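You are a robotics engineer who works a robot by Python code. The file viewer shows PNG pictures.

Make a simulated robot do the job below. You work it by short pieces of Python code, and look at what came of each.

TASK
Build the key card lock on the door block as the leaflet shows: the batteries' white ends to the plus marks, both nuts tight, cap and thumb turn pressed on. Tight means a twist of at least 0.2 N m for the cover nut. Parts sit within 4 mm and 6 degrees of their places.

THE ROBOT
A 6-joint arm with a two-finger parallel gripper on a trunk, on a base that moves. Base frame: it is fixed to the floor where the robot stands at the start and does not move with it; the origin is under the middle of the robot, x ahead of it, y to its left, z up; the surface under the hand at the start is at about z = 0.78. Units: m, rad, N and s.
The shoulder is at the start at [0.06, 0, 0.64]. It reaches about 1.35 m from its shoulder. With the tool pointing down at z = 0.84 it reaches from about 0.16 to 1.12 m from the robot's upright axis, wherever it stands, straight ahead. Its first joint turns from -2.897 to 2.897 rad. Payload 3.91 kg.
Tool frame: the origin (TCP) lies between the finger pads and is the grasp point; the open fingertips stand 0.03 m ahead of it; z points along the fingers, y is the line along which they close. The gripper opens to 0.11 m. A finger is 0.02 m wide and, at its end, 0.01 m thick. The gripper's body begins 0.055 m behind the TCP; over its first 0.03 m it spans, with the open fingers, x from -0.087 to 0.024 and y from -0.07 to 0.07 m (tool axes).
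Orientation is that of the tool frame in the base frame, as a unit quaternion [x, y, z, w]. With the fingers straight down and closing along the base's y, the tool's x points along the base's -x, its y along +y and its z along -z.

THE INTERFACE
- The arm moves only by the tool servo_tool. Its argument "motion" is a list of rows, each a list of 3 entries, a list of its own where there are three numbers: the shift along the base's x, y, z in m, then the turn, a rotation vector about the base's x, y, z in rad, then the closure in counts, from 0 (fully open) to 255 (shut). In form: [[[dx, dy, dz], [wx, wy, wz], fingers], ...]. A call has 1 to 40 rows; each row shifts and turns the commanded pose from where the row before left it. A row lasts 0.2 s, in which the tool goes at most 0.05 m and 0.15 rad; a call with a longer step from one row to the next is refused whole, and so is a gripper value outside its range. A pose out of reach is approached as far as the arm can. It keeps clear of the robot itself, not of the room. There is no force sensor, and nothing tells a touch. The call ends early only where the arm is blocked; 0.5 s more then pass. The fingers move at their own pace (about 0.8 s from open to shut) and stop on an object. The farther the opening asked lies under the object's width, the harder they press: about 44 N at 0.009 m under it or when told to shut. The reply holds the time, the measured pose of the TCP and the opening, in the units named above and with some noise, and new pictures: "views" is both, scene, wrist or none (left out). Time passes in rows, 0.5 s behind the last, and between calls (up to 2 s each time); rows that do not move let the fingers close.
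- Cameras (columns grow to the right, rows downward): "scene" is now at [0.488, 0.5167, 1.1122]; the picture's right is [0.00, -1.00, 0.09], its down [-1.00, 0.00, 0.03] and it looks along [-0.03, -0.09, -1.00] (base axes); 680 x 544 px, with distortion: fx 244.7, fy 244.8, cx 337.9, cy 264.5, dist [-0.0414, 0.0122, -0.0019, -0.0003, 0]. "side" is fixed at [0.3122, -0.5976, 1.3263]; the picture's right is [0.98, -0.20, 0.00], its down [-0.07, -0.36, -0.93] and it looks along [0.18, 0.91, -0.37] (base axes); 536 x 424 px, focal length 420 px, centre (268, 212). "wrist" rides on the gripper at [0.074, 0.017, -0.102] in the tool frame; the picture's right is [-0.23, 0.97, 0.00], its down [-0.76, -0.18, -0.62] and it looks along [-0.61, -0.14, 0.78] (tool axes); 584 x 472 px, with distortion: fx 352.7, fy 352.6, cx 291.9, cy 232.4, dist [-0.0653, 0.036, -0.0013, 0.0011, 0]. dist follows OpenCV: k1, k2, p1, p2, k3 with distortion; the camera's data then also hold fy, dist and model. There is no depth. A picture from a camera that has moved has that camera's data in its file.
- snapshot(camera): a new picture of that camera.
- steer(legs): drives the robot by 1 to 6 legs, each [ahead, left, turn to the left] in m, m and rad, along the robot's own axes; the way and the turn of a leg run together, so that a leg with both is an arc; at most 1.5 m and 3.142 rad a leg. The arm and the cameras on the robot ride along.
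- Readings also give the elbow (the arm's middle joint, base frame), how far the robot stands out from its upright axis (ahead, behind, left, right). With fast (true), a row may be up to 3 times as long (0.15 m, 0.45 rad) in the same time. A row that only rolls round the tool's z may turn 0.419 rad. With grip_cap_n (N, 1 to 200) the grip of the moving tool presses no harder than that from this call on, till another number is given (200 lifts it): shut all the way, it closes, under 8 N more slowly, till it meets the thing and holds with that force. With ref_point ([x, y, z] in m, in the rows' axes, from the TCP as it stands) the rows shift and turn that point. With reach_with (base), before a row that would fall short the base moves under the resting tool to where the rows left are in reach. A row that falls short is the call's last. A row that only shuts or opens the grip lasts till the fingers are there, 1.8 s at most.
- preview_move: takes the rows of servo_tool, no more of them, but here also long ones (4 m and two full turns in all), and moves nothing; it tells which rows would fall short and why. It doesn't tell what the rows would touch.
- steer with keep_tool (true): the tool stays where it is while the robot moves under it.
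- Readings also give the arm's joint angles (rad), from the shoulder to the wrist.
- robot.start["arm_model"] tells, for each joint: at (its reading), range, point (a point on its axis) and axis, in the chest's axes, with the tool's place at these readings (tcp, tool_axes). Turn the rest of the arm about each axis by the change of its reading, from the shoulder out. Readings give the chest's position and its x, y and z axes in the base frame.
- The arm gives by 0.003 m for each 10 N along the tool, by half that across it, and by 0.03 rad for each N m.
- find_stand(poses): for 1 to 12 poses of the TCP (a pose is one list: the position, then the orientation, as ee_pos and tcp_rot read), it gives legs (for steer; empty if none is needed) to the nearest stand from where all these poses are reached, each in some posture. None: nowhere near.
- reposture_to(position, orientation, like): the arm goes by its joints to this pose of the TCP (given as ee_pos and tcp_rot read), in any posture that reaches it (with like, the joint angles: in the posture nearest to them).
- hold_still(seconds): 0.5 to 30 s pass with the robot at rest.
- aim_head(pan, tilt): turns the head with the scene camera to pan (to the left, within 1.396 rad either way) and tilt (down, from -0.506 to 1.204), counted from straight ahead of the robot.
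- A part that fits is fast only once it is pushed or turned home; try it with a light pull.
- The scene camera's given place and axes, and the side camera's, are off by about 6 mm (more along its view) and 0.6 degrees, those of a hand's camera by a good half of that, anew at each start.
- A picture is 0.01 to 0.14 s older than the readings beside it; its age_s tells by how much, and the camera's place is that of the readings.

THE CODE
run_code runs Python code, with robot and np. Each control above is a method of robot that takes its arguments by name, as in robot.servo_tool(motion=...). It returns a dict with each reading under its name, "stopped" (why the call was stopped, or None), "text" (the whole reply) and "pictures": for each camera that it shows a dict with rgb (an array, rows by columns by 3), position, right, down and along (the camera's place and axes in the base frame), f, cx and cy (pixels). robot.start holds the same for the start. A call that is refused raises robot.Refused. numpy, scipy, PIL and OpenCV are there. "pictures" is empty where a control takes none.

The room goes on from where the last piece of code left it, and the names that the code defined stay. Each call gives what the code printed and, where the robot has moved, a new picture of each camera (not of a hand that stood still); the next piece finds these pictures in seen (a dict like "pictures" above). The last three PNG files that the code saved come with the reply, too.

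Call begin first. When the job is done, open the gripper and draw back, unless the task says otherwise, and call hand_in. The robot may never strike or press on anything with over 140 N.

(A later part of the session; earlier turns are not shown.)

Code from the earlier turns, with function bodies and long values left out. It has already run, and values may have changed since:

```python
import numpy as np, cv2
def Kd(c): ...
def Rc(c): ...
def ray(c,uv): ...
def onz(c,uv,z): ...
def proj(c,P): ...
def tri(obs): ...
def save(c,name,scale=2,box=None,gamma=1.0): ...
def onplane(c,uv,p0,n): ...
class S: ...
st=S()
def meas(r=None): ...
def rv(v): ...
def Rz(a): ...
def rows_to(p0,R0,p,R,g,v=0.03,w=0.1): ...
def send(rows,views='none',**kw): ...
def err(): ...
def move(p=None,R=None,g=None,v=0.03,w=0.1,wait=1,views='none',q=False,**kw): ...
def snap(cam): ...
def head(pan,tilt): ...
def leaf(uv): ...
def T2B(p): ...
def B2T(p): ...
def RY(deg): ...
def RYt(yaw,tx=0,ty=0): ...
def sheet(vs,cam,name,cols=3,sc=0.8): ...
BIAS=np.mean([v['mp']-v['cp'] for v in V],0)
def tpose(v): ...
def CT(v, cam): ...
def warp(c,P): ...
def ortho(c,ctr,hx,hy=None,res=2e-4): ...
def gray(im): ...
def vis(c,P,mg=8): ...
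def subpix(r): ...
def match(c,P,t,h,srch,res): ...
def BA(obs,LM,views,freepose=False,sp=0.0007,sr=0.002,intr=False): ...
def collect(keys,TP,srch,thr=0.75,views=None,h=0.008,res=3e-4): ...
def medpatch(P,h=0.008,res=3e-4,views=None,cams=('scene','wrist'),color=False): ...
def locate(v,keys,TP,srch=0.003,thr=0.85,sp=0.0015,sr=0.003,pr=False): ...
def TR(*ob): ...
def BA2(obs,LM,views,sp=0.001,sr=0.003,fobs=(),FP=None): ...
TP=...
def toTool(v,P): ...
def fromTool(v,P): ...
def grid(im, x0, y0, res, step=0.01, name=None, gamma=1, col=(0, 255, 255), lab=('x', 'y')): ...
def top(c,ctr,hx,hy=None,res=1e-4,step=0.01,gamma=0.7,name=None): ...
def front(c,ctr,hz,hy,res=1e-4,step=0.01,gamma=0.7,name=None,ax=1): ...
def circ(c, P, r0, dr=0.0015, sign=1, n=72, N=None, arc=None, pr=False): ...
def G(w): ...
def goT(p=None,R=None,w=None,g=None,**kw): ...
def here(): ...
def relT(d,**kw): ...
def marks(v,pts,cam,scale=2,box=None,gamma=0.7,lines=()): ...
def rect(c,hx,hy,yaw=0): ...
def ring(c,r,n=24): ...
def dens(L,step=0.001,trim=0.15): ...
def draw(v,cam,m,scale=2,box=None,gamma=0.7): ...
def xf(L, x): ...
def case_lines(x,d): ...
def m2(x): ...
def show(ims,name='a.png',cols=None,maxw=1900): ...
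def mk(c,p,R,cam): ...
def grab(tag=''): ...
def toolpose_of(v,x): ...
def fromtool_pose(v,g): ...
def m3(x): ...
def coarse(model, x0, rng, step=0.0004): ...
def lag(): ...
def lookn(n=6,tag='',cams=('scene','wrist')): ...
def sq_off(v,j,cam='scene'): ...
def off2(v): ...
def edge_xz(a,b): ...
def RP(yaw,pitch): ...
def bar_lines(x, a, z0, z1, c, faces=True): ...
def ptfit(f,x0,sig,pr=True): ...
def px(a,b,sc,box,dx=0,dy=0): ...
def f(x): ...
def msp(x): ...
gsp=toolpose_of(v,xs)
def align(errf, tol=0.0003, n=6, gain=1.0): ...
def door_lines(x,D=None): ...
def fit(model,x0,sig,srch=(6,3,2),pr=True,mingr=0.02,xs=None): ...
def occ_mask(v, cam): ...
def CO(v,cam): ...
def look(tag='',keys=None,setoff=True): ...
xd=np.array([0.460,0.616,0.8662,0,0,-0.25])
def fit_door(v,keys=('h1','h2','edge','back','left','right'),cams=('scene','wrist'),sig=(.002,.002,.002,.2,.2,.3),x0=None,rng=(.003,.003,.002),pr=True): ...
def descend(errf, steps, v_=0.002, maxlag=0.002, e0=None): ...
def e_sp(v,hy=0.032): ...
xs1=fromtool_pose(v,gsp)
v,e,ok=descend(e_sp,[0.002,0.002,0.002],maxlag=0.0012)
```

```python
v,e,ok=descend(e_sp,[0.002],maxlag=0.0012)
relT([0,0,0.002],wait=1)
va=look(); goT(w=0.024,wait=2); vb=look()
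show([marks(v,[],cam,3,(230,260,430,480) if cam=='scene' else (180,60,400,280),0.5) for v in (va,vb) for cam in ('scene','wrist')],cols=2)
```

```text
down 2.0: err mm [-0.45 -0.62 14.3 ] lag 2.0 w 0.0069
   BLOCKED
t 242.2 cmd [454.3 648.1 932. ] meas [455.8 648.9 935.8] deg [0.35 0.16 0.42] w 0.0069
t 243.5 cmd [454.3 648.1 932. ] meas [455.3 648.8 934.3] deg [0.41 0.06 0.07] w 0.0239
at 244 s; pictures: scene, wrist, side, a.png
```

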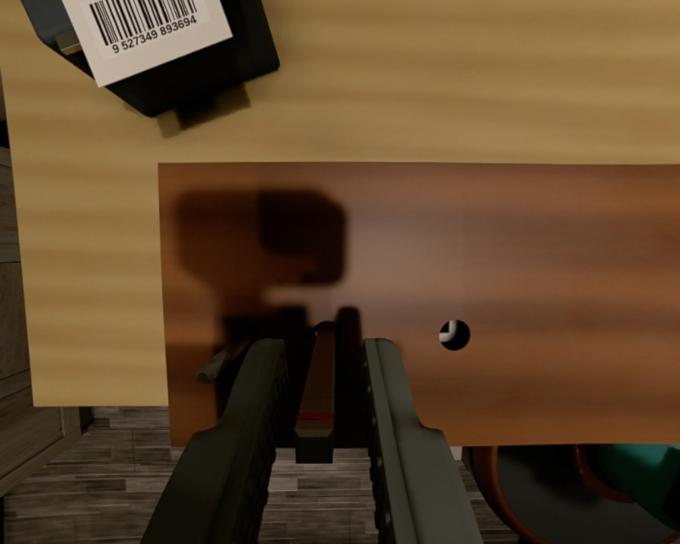

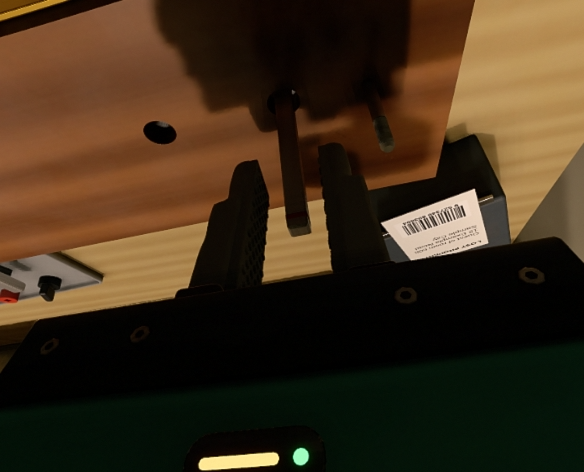

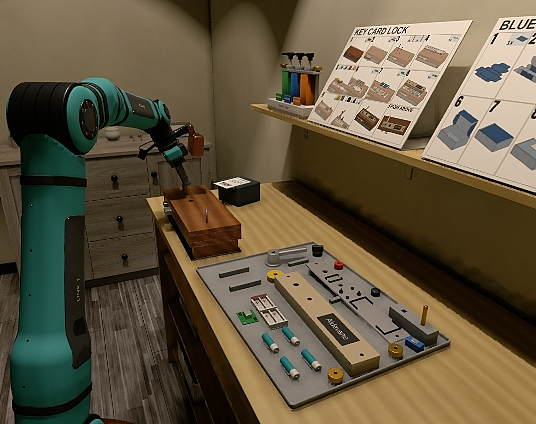

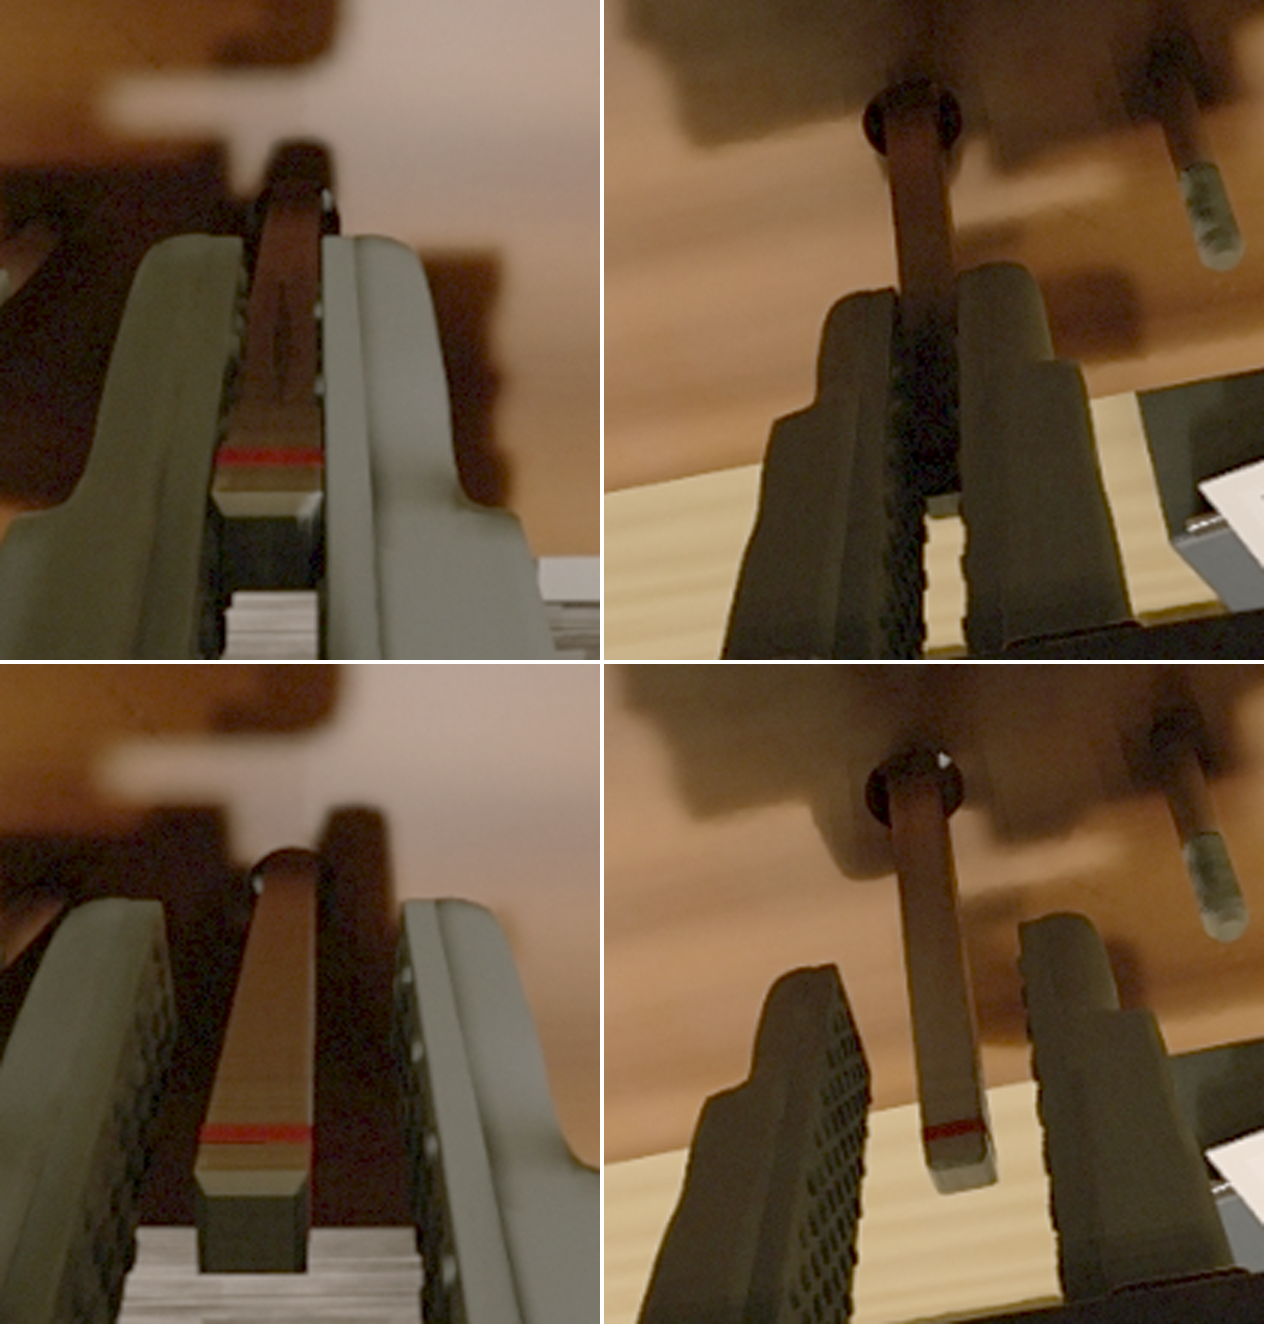

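```python
relT([-0.005,0,0.07],v=0.012,wait=0)
goT([0.50,0.40,1.02],wait=0,v=0.04,q=True)
st.off=np.array([0.0,-0.0005,0.001])
Rs=RP(3.1,22)
goT([0.65,-0.13,0.95],Rs,wait=0,v=0.04,q=True)
goT([0.722,-0.1445,0.90],Rs,w=0.026,wait=0,v=0.015)
goT([0.7354,-0.1440,0.859],Rs,wait=2,v=0.008)
v=look('sp')
cs,cw=CO(v,'scene'),CO(v,'wrist')
m=lambda x:bar_lines(x,0.003,-0.04,-0.008,cs)+bar_lines(x,0.003,-0.04,-0.008,cw)
x0=np.array([0.741,-0.1438,0.859,0,0,3.1]); x1=fit(m,x0,[.002,.002,.0001,1,1,.3]); print(toTool(v,x1[:3]))
show([draw(v,'scene',m(x1),2.5,(170,150,500,500)),draw(v,'wrist',m(x1),3,(150,0,450,290))])
```

```text
t 245.5 cmd [ 449.3  648.1 1002. ] meas [ 451.3  649.1 1005.6] deg [0.41 0.06 0.07] w 0.0239
t 253.6 cmd [ 722.  -144.5  900. ] meas [ 722.1 -144.2  903.6] deg [0.45 0.09 0.09] w 0.0266
t 255.3 cmd [ 735.4 -144.   859. ] meas [ 734.9 -142.   862.1] deg [0.46 0.2  0.1 ] w 0.0266
fit n 100 med px 0.16 inl 0.86 x [ 0.7419 -0.1455  0.859   0.4175  0.1616  2.9925]
[-0.0059 -0.0019  0.0024]
at 256 s; pictures: scene, wrist, side, a.png
```

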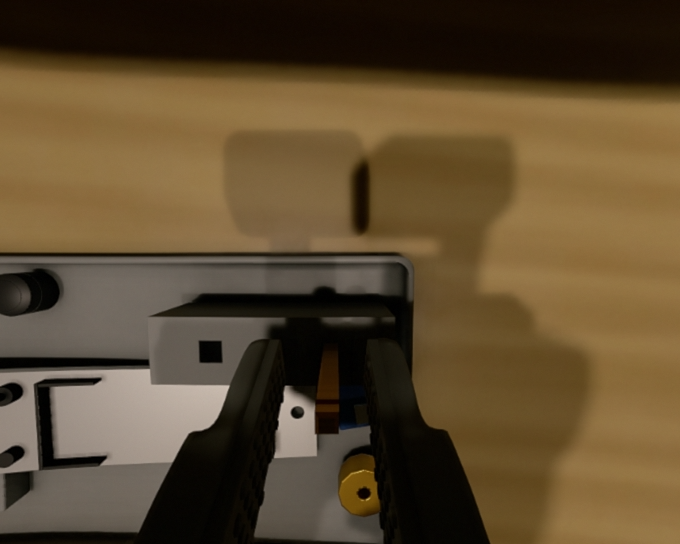

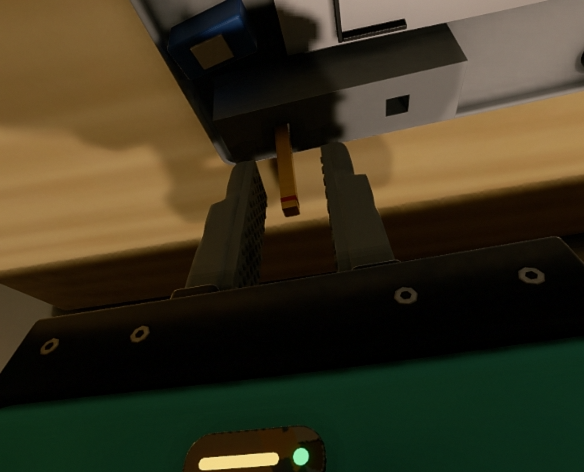

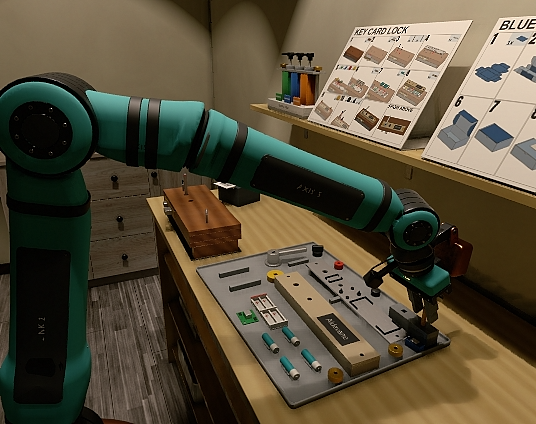

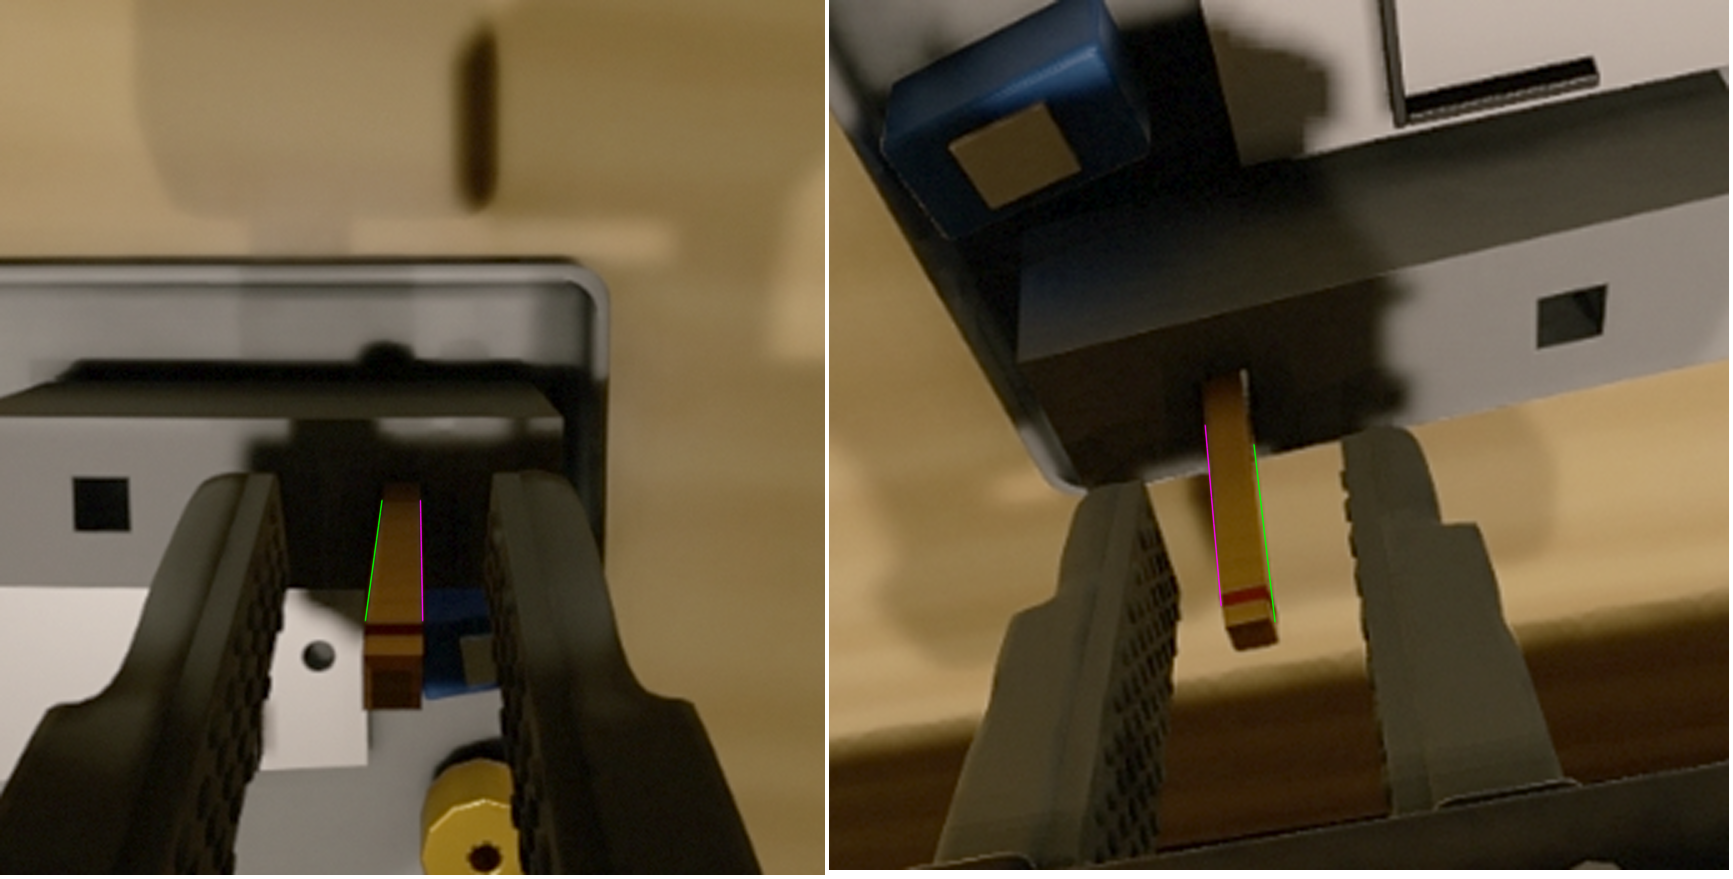

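```python
relT([0.0005,-0.0017,-0.001],wait=1); v=look(); cs,cw=CO(v,'scene'),CO(v,'wrist'); x1=fit(m,x1,[.002,.002,.0001,1,1,.3]); print(toTool(v,x1[:3]))
goT(g=255,wait=2)
relT([0,0,0.037],v=0.005,wait=1)
relT([-0.06,0,0.01],v=0.012,wait=0)
goT([0.66,-0.045,0.925],RP(0,22),wait=2)
v=look('inhand')
show([marks(v,[],'scene',4,(240,240,420,480)),marks(v,[],'wrist',4,(200,20,400,260))])
```

```text
t 256.2 cmd [ 735.9 -145.7  858. ] meas [ 735.9 -145.2  860.4] deg [0.46 0.2  0.1 ] w 0.0266
fit n 100 med px 0.22 inl 0.92 x [ 0.7419 -0.1451  0.859   0.4899  0.3643  2.8276]
[-0.0059  0.0002  0.0013]
t 257.4 cmd [ 735.9 -145.7  858. ] meas [ 735.6 -145.6  860.6] deg [0.46 0.2  0.1 ] w 0.0047
t 259.7 cmd [ 735.9 -145.7  895. ] meas [ 736.9 -145.3  896.5] deg [0.46 0.2  0.1 ] w 0.0047
t 261.3 cmd [ 675.9 -145.7  905. ] meas [ 675.1 -146.8  907.3] deg [0.46 0.2  0.1 ] w 0.0047
t 262.7 cmd [660. -45. 925.] meas [661.4 -45.9 926.4] deg [ 0.4  -0.07  0.36] w 0.0047
at 263 s; pictures: scene, wrist, side, a.png
```

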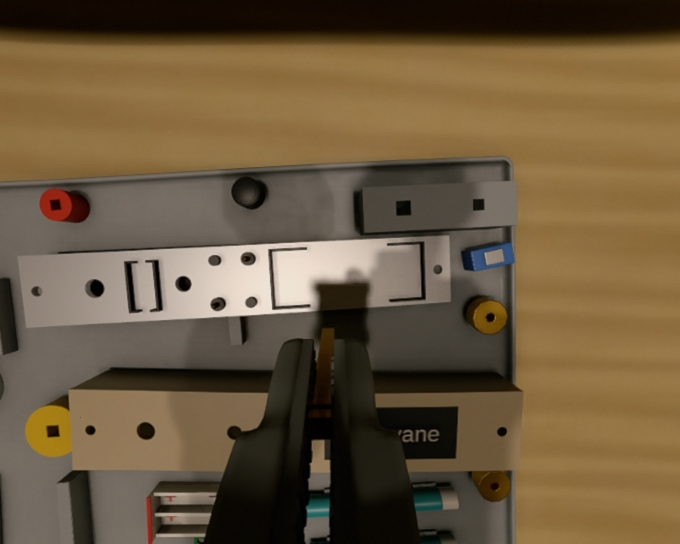

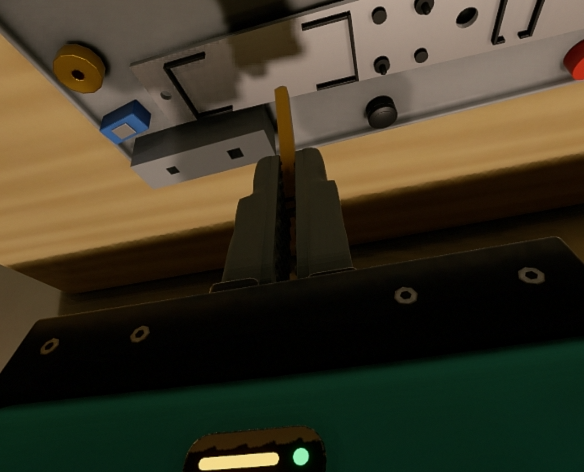

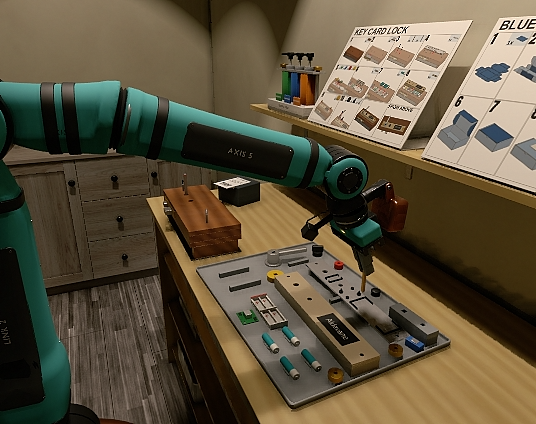

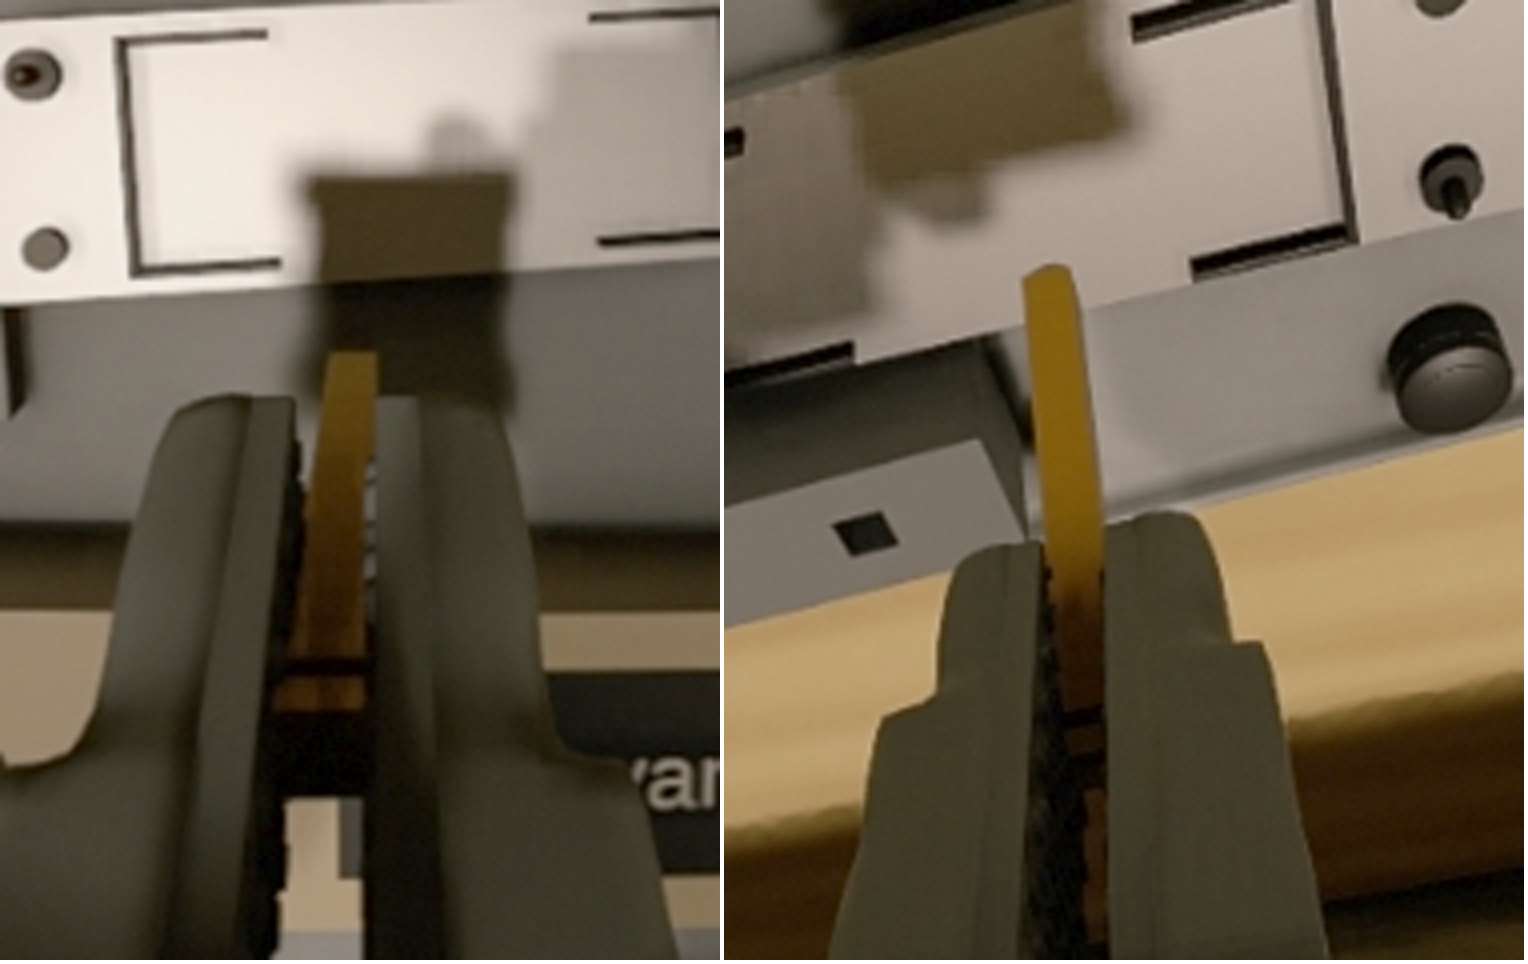

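```python
cs,cw=CT(v,'scene'),CT(v,'wrist'); a=0.003
def f(x):
    X=lambda p:xf([p],x)[0]
    return [(cs,X([a,a,0]),px(329,352,4,(240,240))),(cs,X([a,-a,0]),px(377,352,4,(240,240))),(cw,X([-a,-a,0]),px(1022,287,4,(200,20),724)),(cw,X([-a,a,0]),px(1068,276,4,(200,20),724)),
            (cs,X([a,a,x[6]]),px(276,667,4,(240,240))),(cs,X([a,-a,x[6]]),px(365,667,4,(240,240))),(cw,X([-a,0,x[6]]),px(1080,718,4,(200,20),724))]
xs=ptfit(f,[0.666,-0.045,0.855,0,0,0,0.065],[.005,.005,.005,1,2,.3,.005])
gsp=toolpose_of(v,xs); print(gsp)
def msp(x):
    return bar_lines(x,a,0.002,0.03,cs)+bar_lines(x,a,0.002,0.03,cw)+[(cs,xf([[a,a,0],[a,-a,0]],x)),(cw,xf([[-a,a,0],[-a,-a,0]],x))]
goT([0.60,0.1,1.0],wait=0,v=0.035,q=True)
goT([0.50,0.40,1.02],RP(-0.5,22),wait=0,v=0.035,q=True)
st.off=np.array([0.0,0,0.0015])
goT([0.454,0.584,1.0],wait=0)
goT([0.454,0.584,0.948],wait=2,v=0.008)
eb=lambda v:e_sp(v,-0.032)
v,e,ok=align(eb,tol=0.0007)
if ok:
    relT([e[0],e[1],e[2]+0.0065],v=0.005,wait=2)
    v,e,ok=align(eb,tol=0.0004,gain=0.8)
cs,cw=CT(v,'scene'),CT(v,'wrist'); xs1=fromtool_pose(v,gsp)
show([draw(v,'scene',v['mm']+msp(xs1),4,(230,260,430,460),0.5),draw(v,'wrist',v['mm']+msp(xs1),4,(180,0,400,200),0.5)])
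```

```text
pt res [ 0.2  0.  -0.2  0.  -0.3  0.1  0.4 -0.1  0.3  0.1  1.3  0.1  2.4 -0.4] x [ 0.6654 -0.0446  0.854   0.4974 -0.7534  0.2467  0.0641]
(array([ 0.0217, -0.0002,  0.0679]), array([[-0.9316, -0.0024, -0.3636],
       [-0.0019,  1.    , -0.0017],
       [ 0.3636, -0.0009, -0.9316]]))
t 270.1 cmd [ 454.  584. 1000.] meas [ 455.7  581.8 1003. ] deg [ 0.4  -0.05  0.27] w 0.0047
t 272.3 cmd [454. 584. 948.] meas [455.2 581.2 951.2] deg [ 0.4  -0.05  0.27] w 0.0047
   err mm [  0.07   2.17 -25.88]
   err mm [ -0.02   0.44 -25.35]
t 274.8 cmd [454.1 586.6 929.1] meas [454.2 586.  931.1] deg [ 0.15 -0.05  0.35] w 0.0047
   err mm [ 1.34 -0.64 -6.68]
   err mm [-0.83 -1.06 -6.64]
   err mm [ 0.13  0.27 -6.03]
at 277 s; pictures: scene, wrist, side, a.png
```

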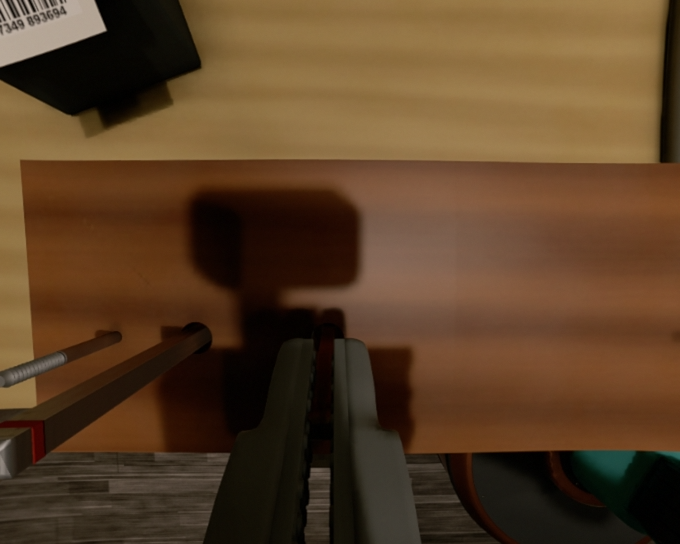

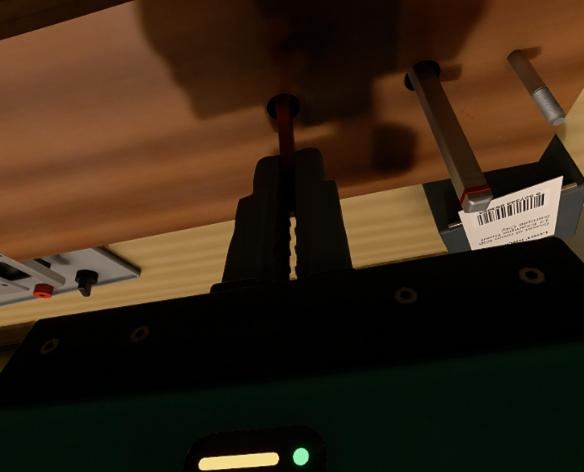

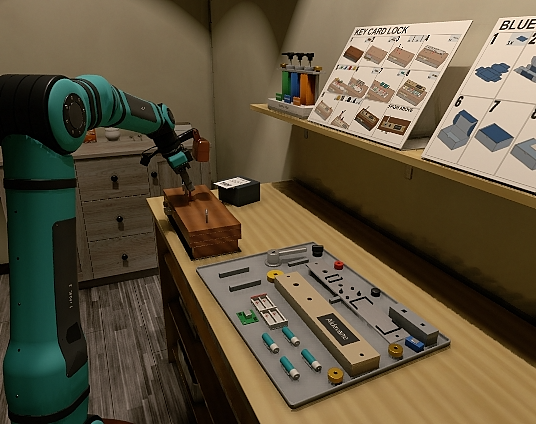

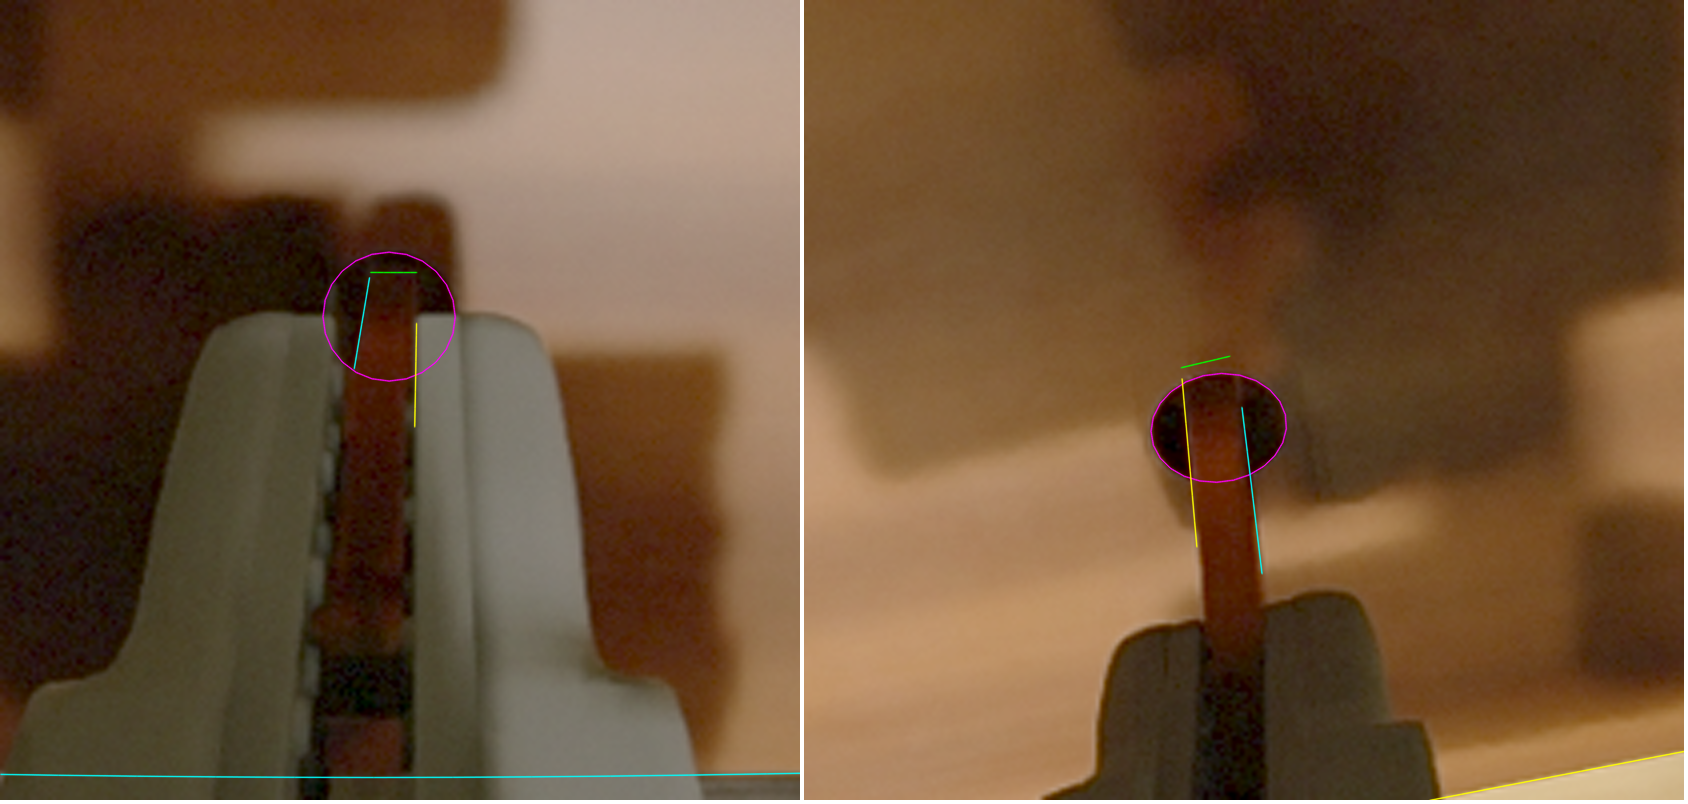

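```python
v,e,ok=descend(eb,[0.008,0.005,0.006,0.002,0.002],maxlag=0.0018)
cs,cw=CT(v,'scene'),CT(v,'wrist'); xs1=fromtool_pose(v,gsp)
show([draw(v,'scene',v['mm']+msp(xs1),4,(230,260,430,460),0.5),draw(v,'wrist',v['mm']+msp(xs1),4,(180,50,400,250),0.5)])
```

```text
down 8.0: err mm [ 0.07 -0.28  0.87] lag 1.0 w 0.0047
   down 5.0: err mm [-0.16  0.37  6.11] lag 0.8 w 0.0047
   down 6.0: err mm [ 0.49 -0.3  12.69] lag 0.2 w 0.0047
   down 2.0: err mm [ 0.49 -0.06 13.52] lag 1.4 w 0.0047
   down 2.0: err mm [ 0.49 -0.03 13.55] lag 3.3 w 0.0047
   BLOCKED
at 284 s; pictures: scene, wrist, side, a.png
```

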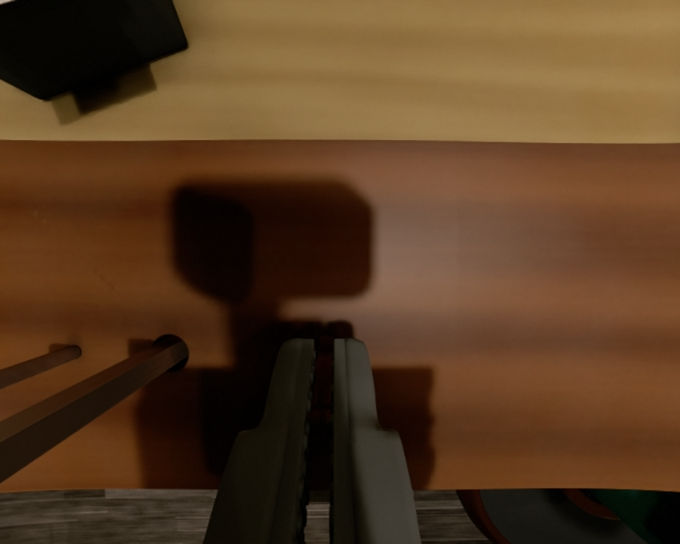

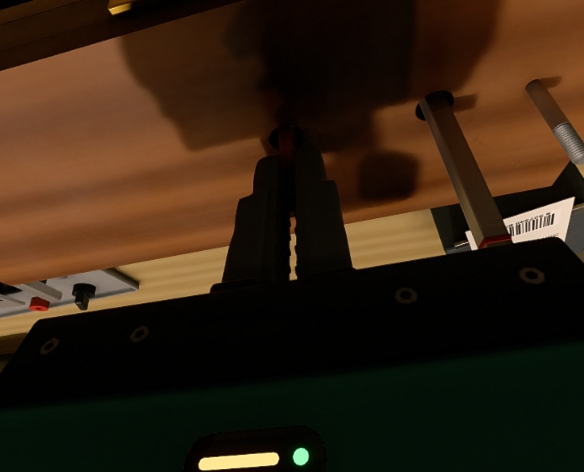

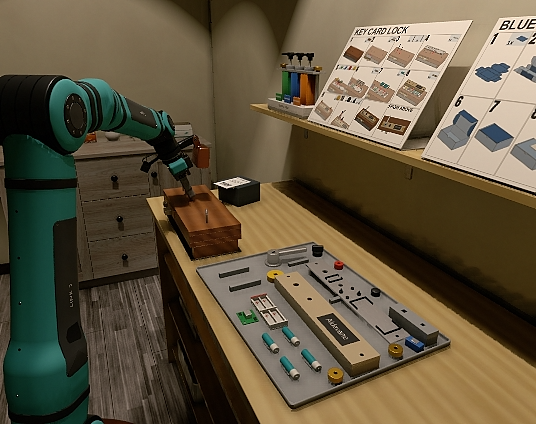

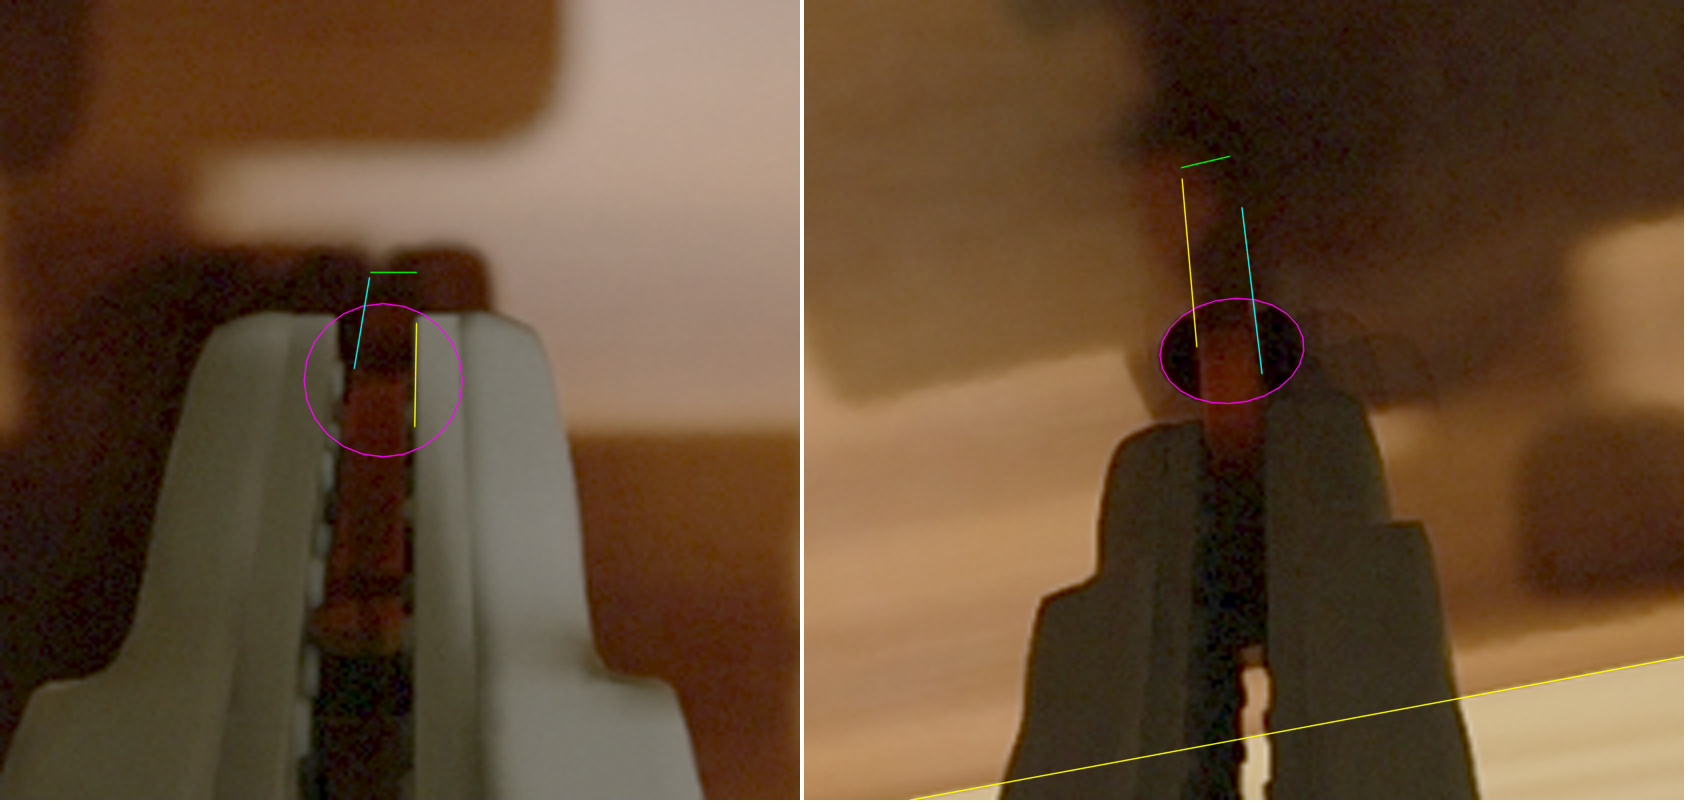

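```python
relT([0,0,0.0025],wait=1,q=True); goT(w=0.022,wait=2); relT([-0.003,0,0.06],v=0.012,wait=0)
goT([0.45,0.60,1.0],RY(0),w=0.11,wait=2); va=look('posts')
goT([0.45,0.46,1.0],RY(0),wait=2); vb=look('posts')
xa,_=fit_door(va); xb,_=fit_door(vb)
POST={'s1':(0.072,0.0425,0.0025),'sp1':(0.032,0.072,0.004),'sp2':(-0.032,0.042,0.003),'s2':(-0.224,0.0425,0.0025)}
ims=[]
for k,(y,z,r_) in POST.items():
    v,x=(va,xa) if k!='s2' else (vb,xb)
    for cam in ['scene','wrist']:
        P=xf([[0,y,z]],x)[0]; ims.append(top(CT(v,cam),P,0.01,res=5e-5,step=1,gamma=0.6)); cv2.drawMarker(ims[-1],(200,200),(0,255,0),cv2.MARKER_CROSS,15,1)
show(ims[0::2]+ims[1::2],cols=4)
```

```text
t 285.3 cmd [454.5 585.2 908.6] meas [457.2 585.  912.2] deg [0.29 0.18 0.36] w 0.022
t 287.1 cmd [451.5 585.2 968.6] meas [451.6 585.  971.7] deg [0.29 0.18 0.36] w 0.022
t 288.5 cmd [ 450.  600. 1000.] meas [ 451.3  599.4 1003. ] deg [ 0.11 -0.01  0.06] w 0.11
t 290.4 cmd [ 450.  460. 1000.] meas [ 450.3  459.5 1003.3] deg [0.24 0.09 0.06] w 0.11
fit n 699 med px 0.15 inl 0.91 x [ 0.4604  0.618   0.8655  0.2333 -0.0654 -0.2936]
fit n 563 med px 0.13 inl 0.95 x [ 0.4607  0.6186  0.8651  0.3499 -0.07   -0.2723]
at 291 s; pictures: scene, wrist, side, a.png
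```

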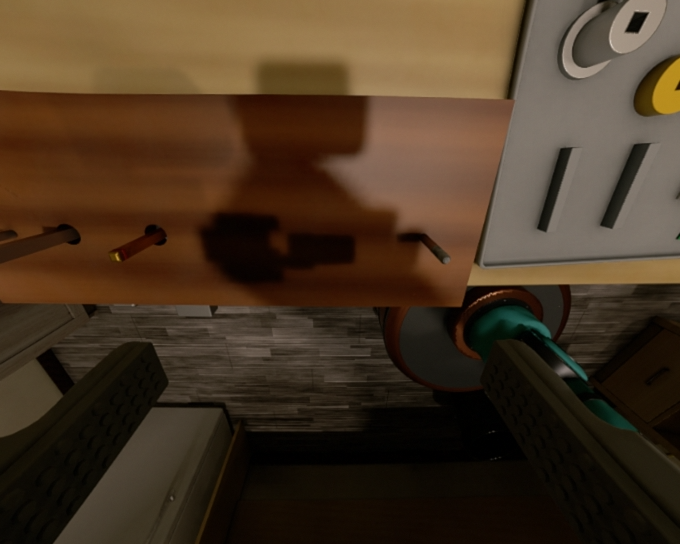

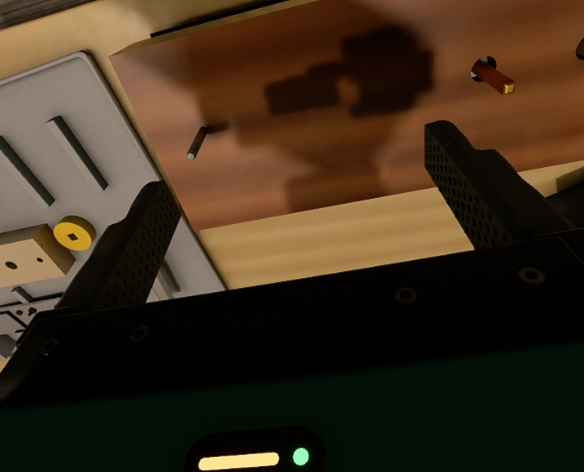

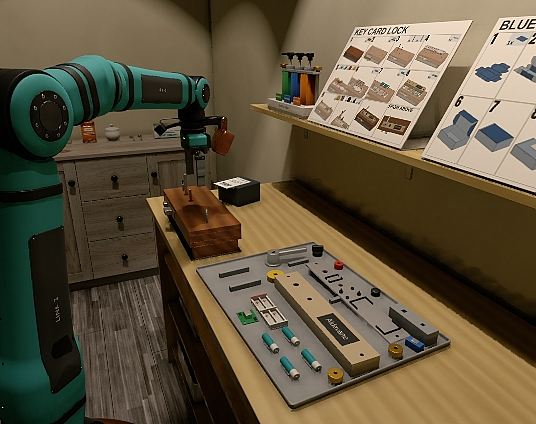

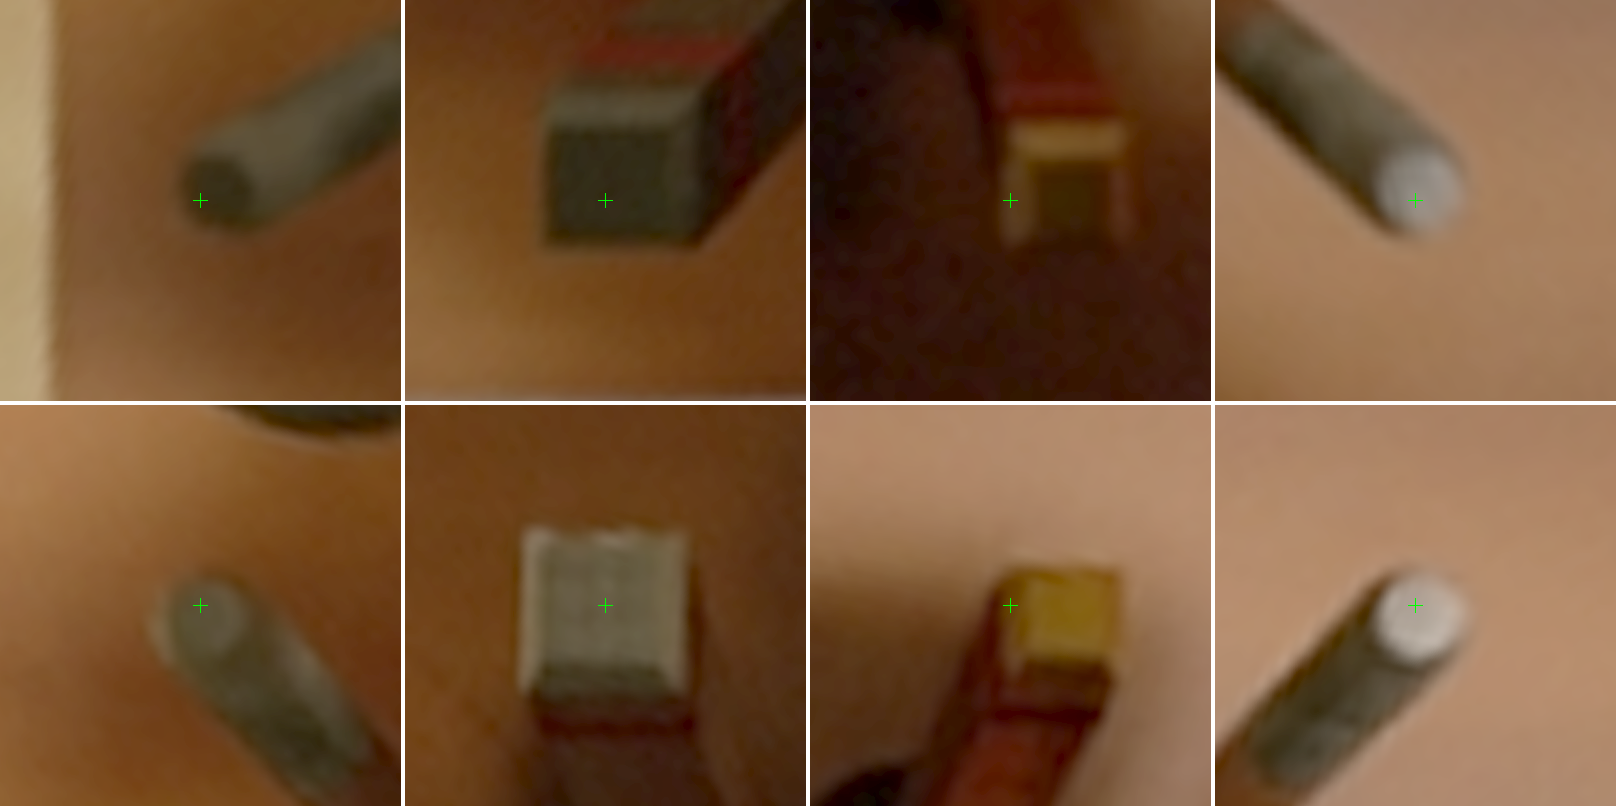

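```python
st.off=np.array([0,-0.001,0.001])
goT([0.46,0.584,1.0],w=0.022,wait=0)
goT([0.46,0.584,0.926],v=0.01,wait=2)
def e_tcp(v,y,z=0.06):
    x,mm=fit_door(v,pr=False); v['mm']=mm; v['xd']=x
    return xf([[0,y,z]],x)[0]-B2T(v['p'])
v,e,ok=align(lambda v:e_tcp(v,-0.032),tol=0.0005,gain=0.8); va=v
goT(w=0.0085,wait=4); vb=look()
goT(w=0.02,wait=3); vc=look(); e_tcp(vc,-0.032)
L=[xf(rect([0,-0.032,0.0415],0.002,0.002),vc['xd'])]
show([marks(v,[],cam,3,(230,280,430,500) if cam=='scene' else (190,80,390,280),0.5,lines=L) for cam in ('scene','wrist') for v in (va,vb,vc)],cols=3)
```

```text
t 292.2 cmd [ 460.  584. 1000.] meas [ 459.6  583.9 1001.8] deg [0.35 0.08 0.06] w 0.0224
t 294.5 cmd [460. 584. 926.] meas [461.9 584.8 928.8] deg [0.37 0.19 0.06] w 0.0224
   err mm [ 0.42  0.56 -0.19]
   err mm [-0.7  -0.16  0.35]
   err mm [ 0.21  0.18 -0.17]
t 297.7 cmd [459.8 584.3 926. ] meas [460.7 585.1 927.6] deg [0.37 0.19 0.06] w 0.0083
t 299.2 cmd [459.8 584.3 926. ] meas [460.9 584.9 928.1] deg [0.26 0.32 0.06] w 0.0196
at 300 s; pictures: scene, wrist, side, a.png
```

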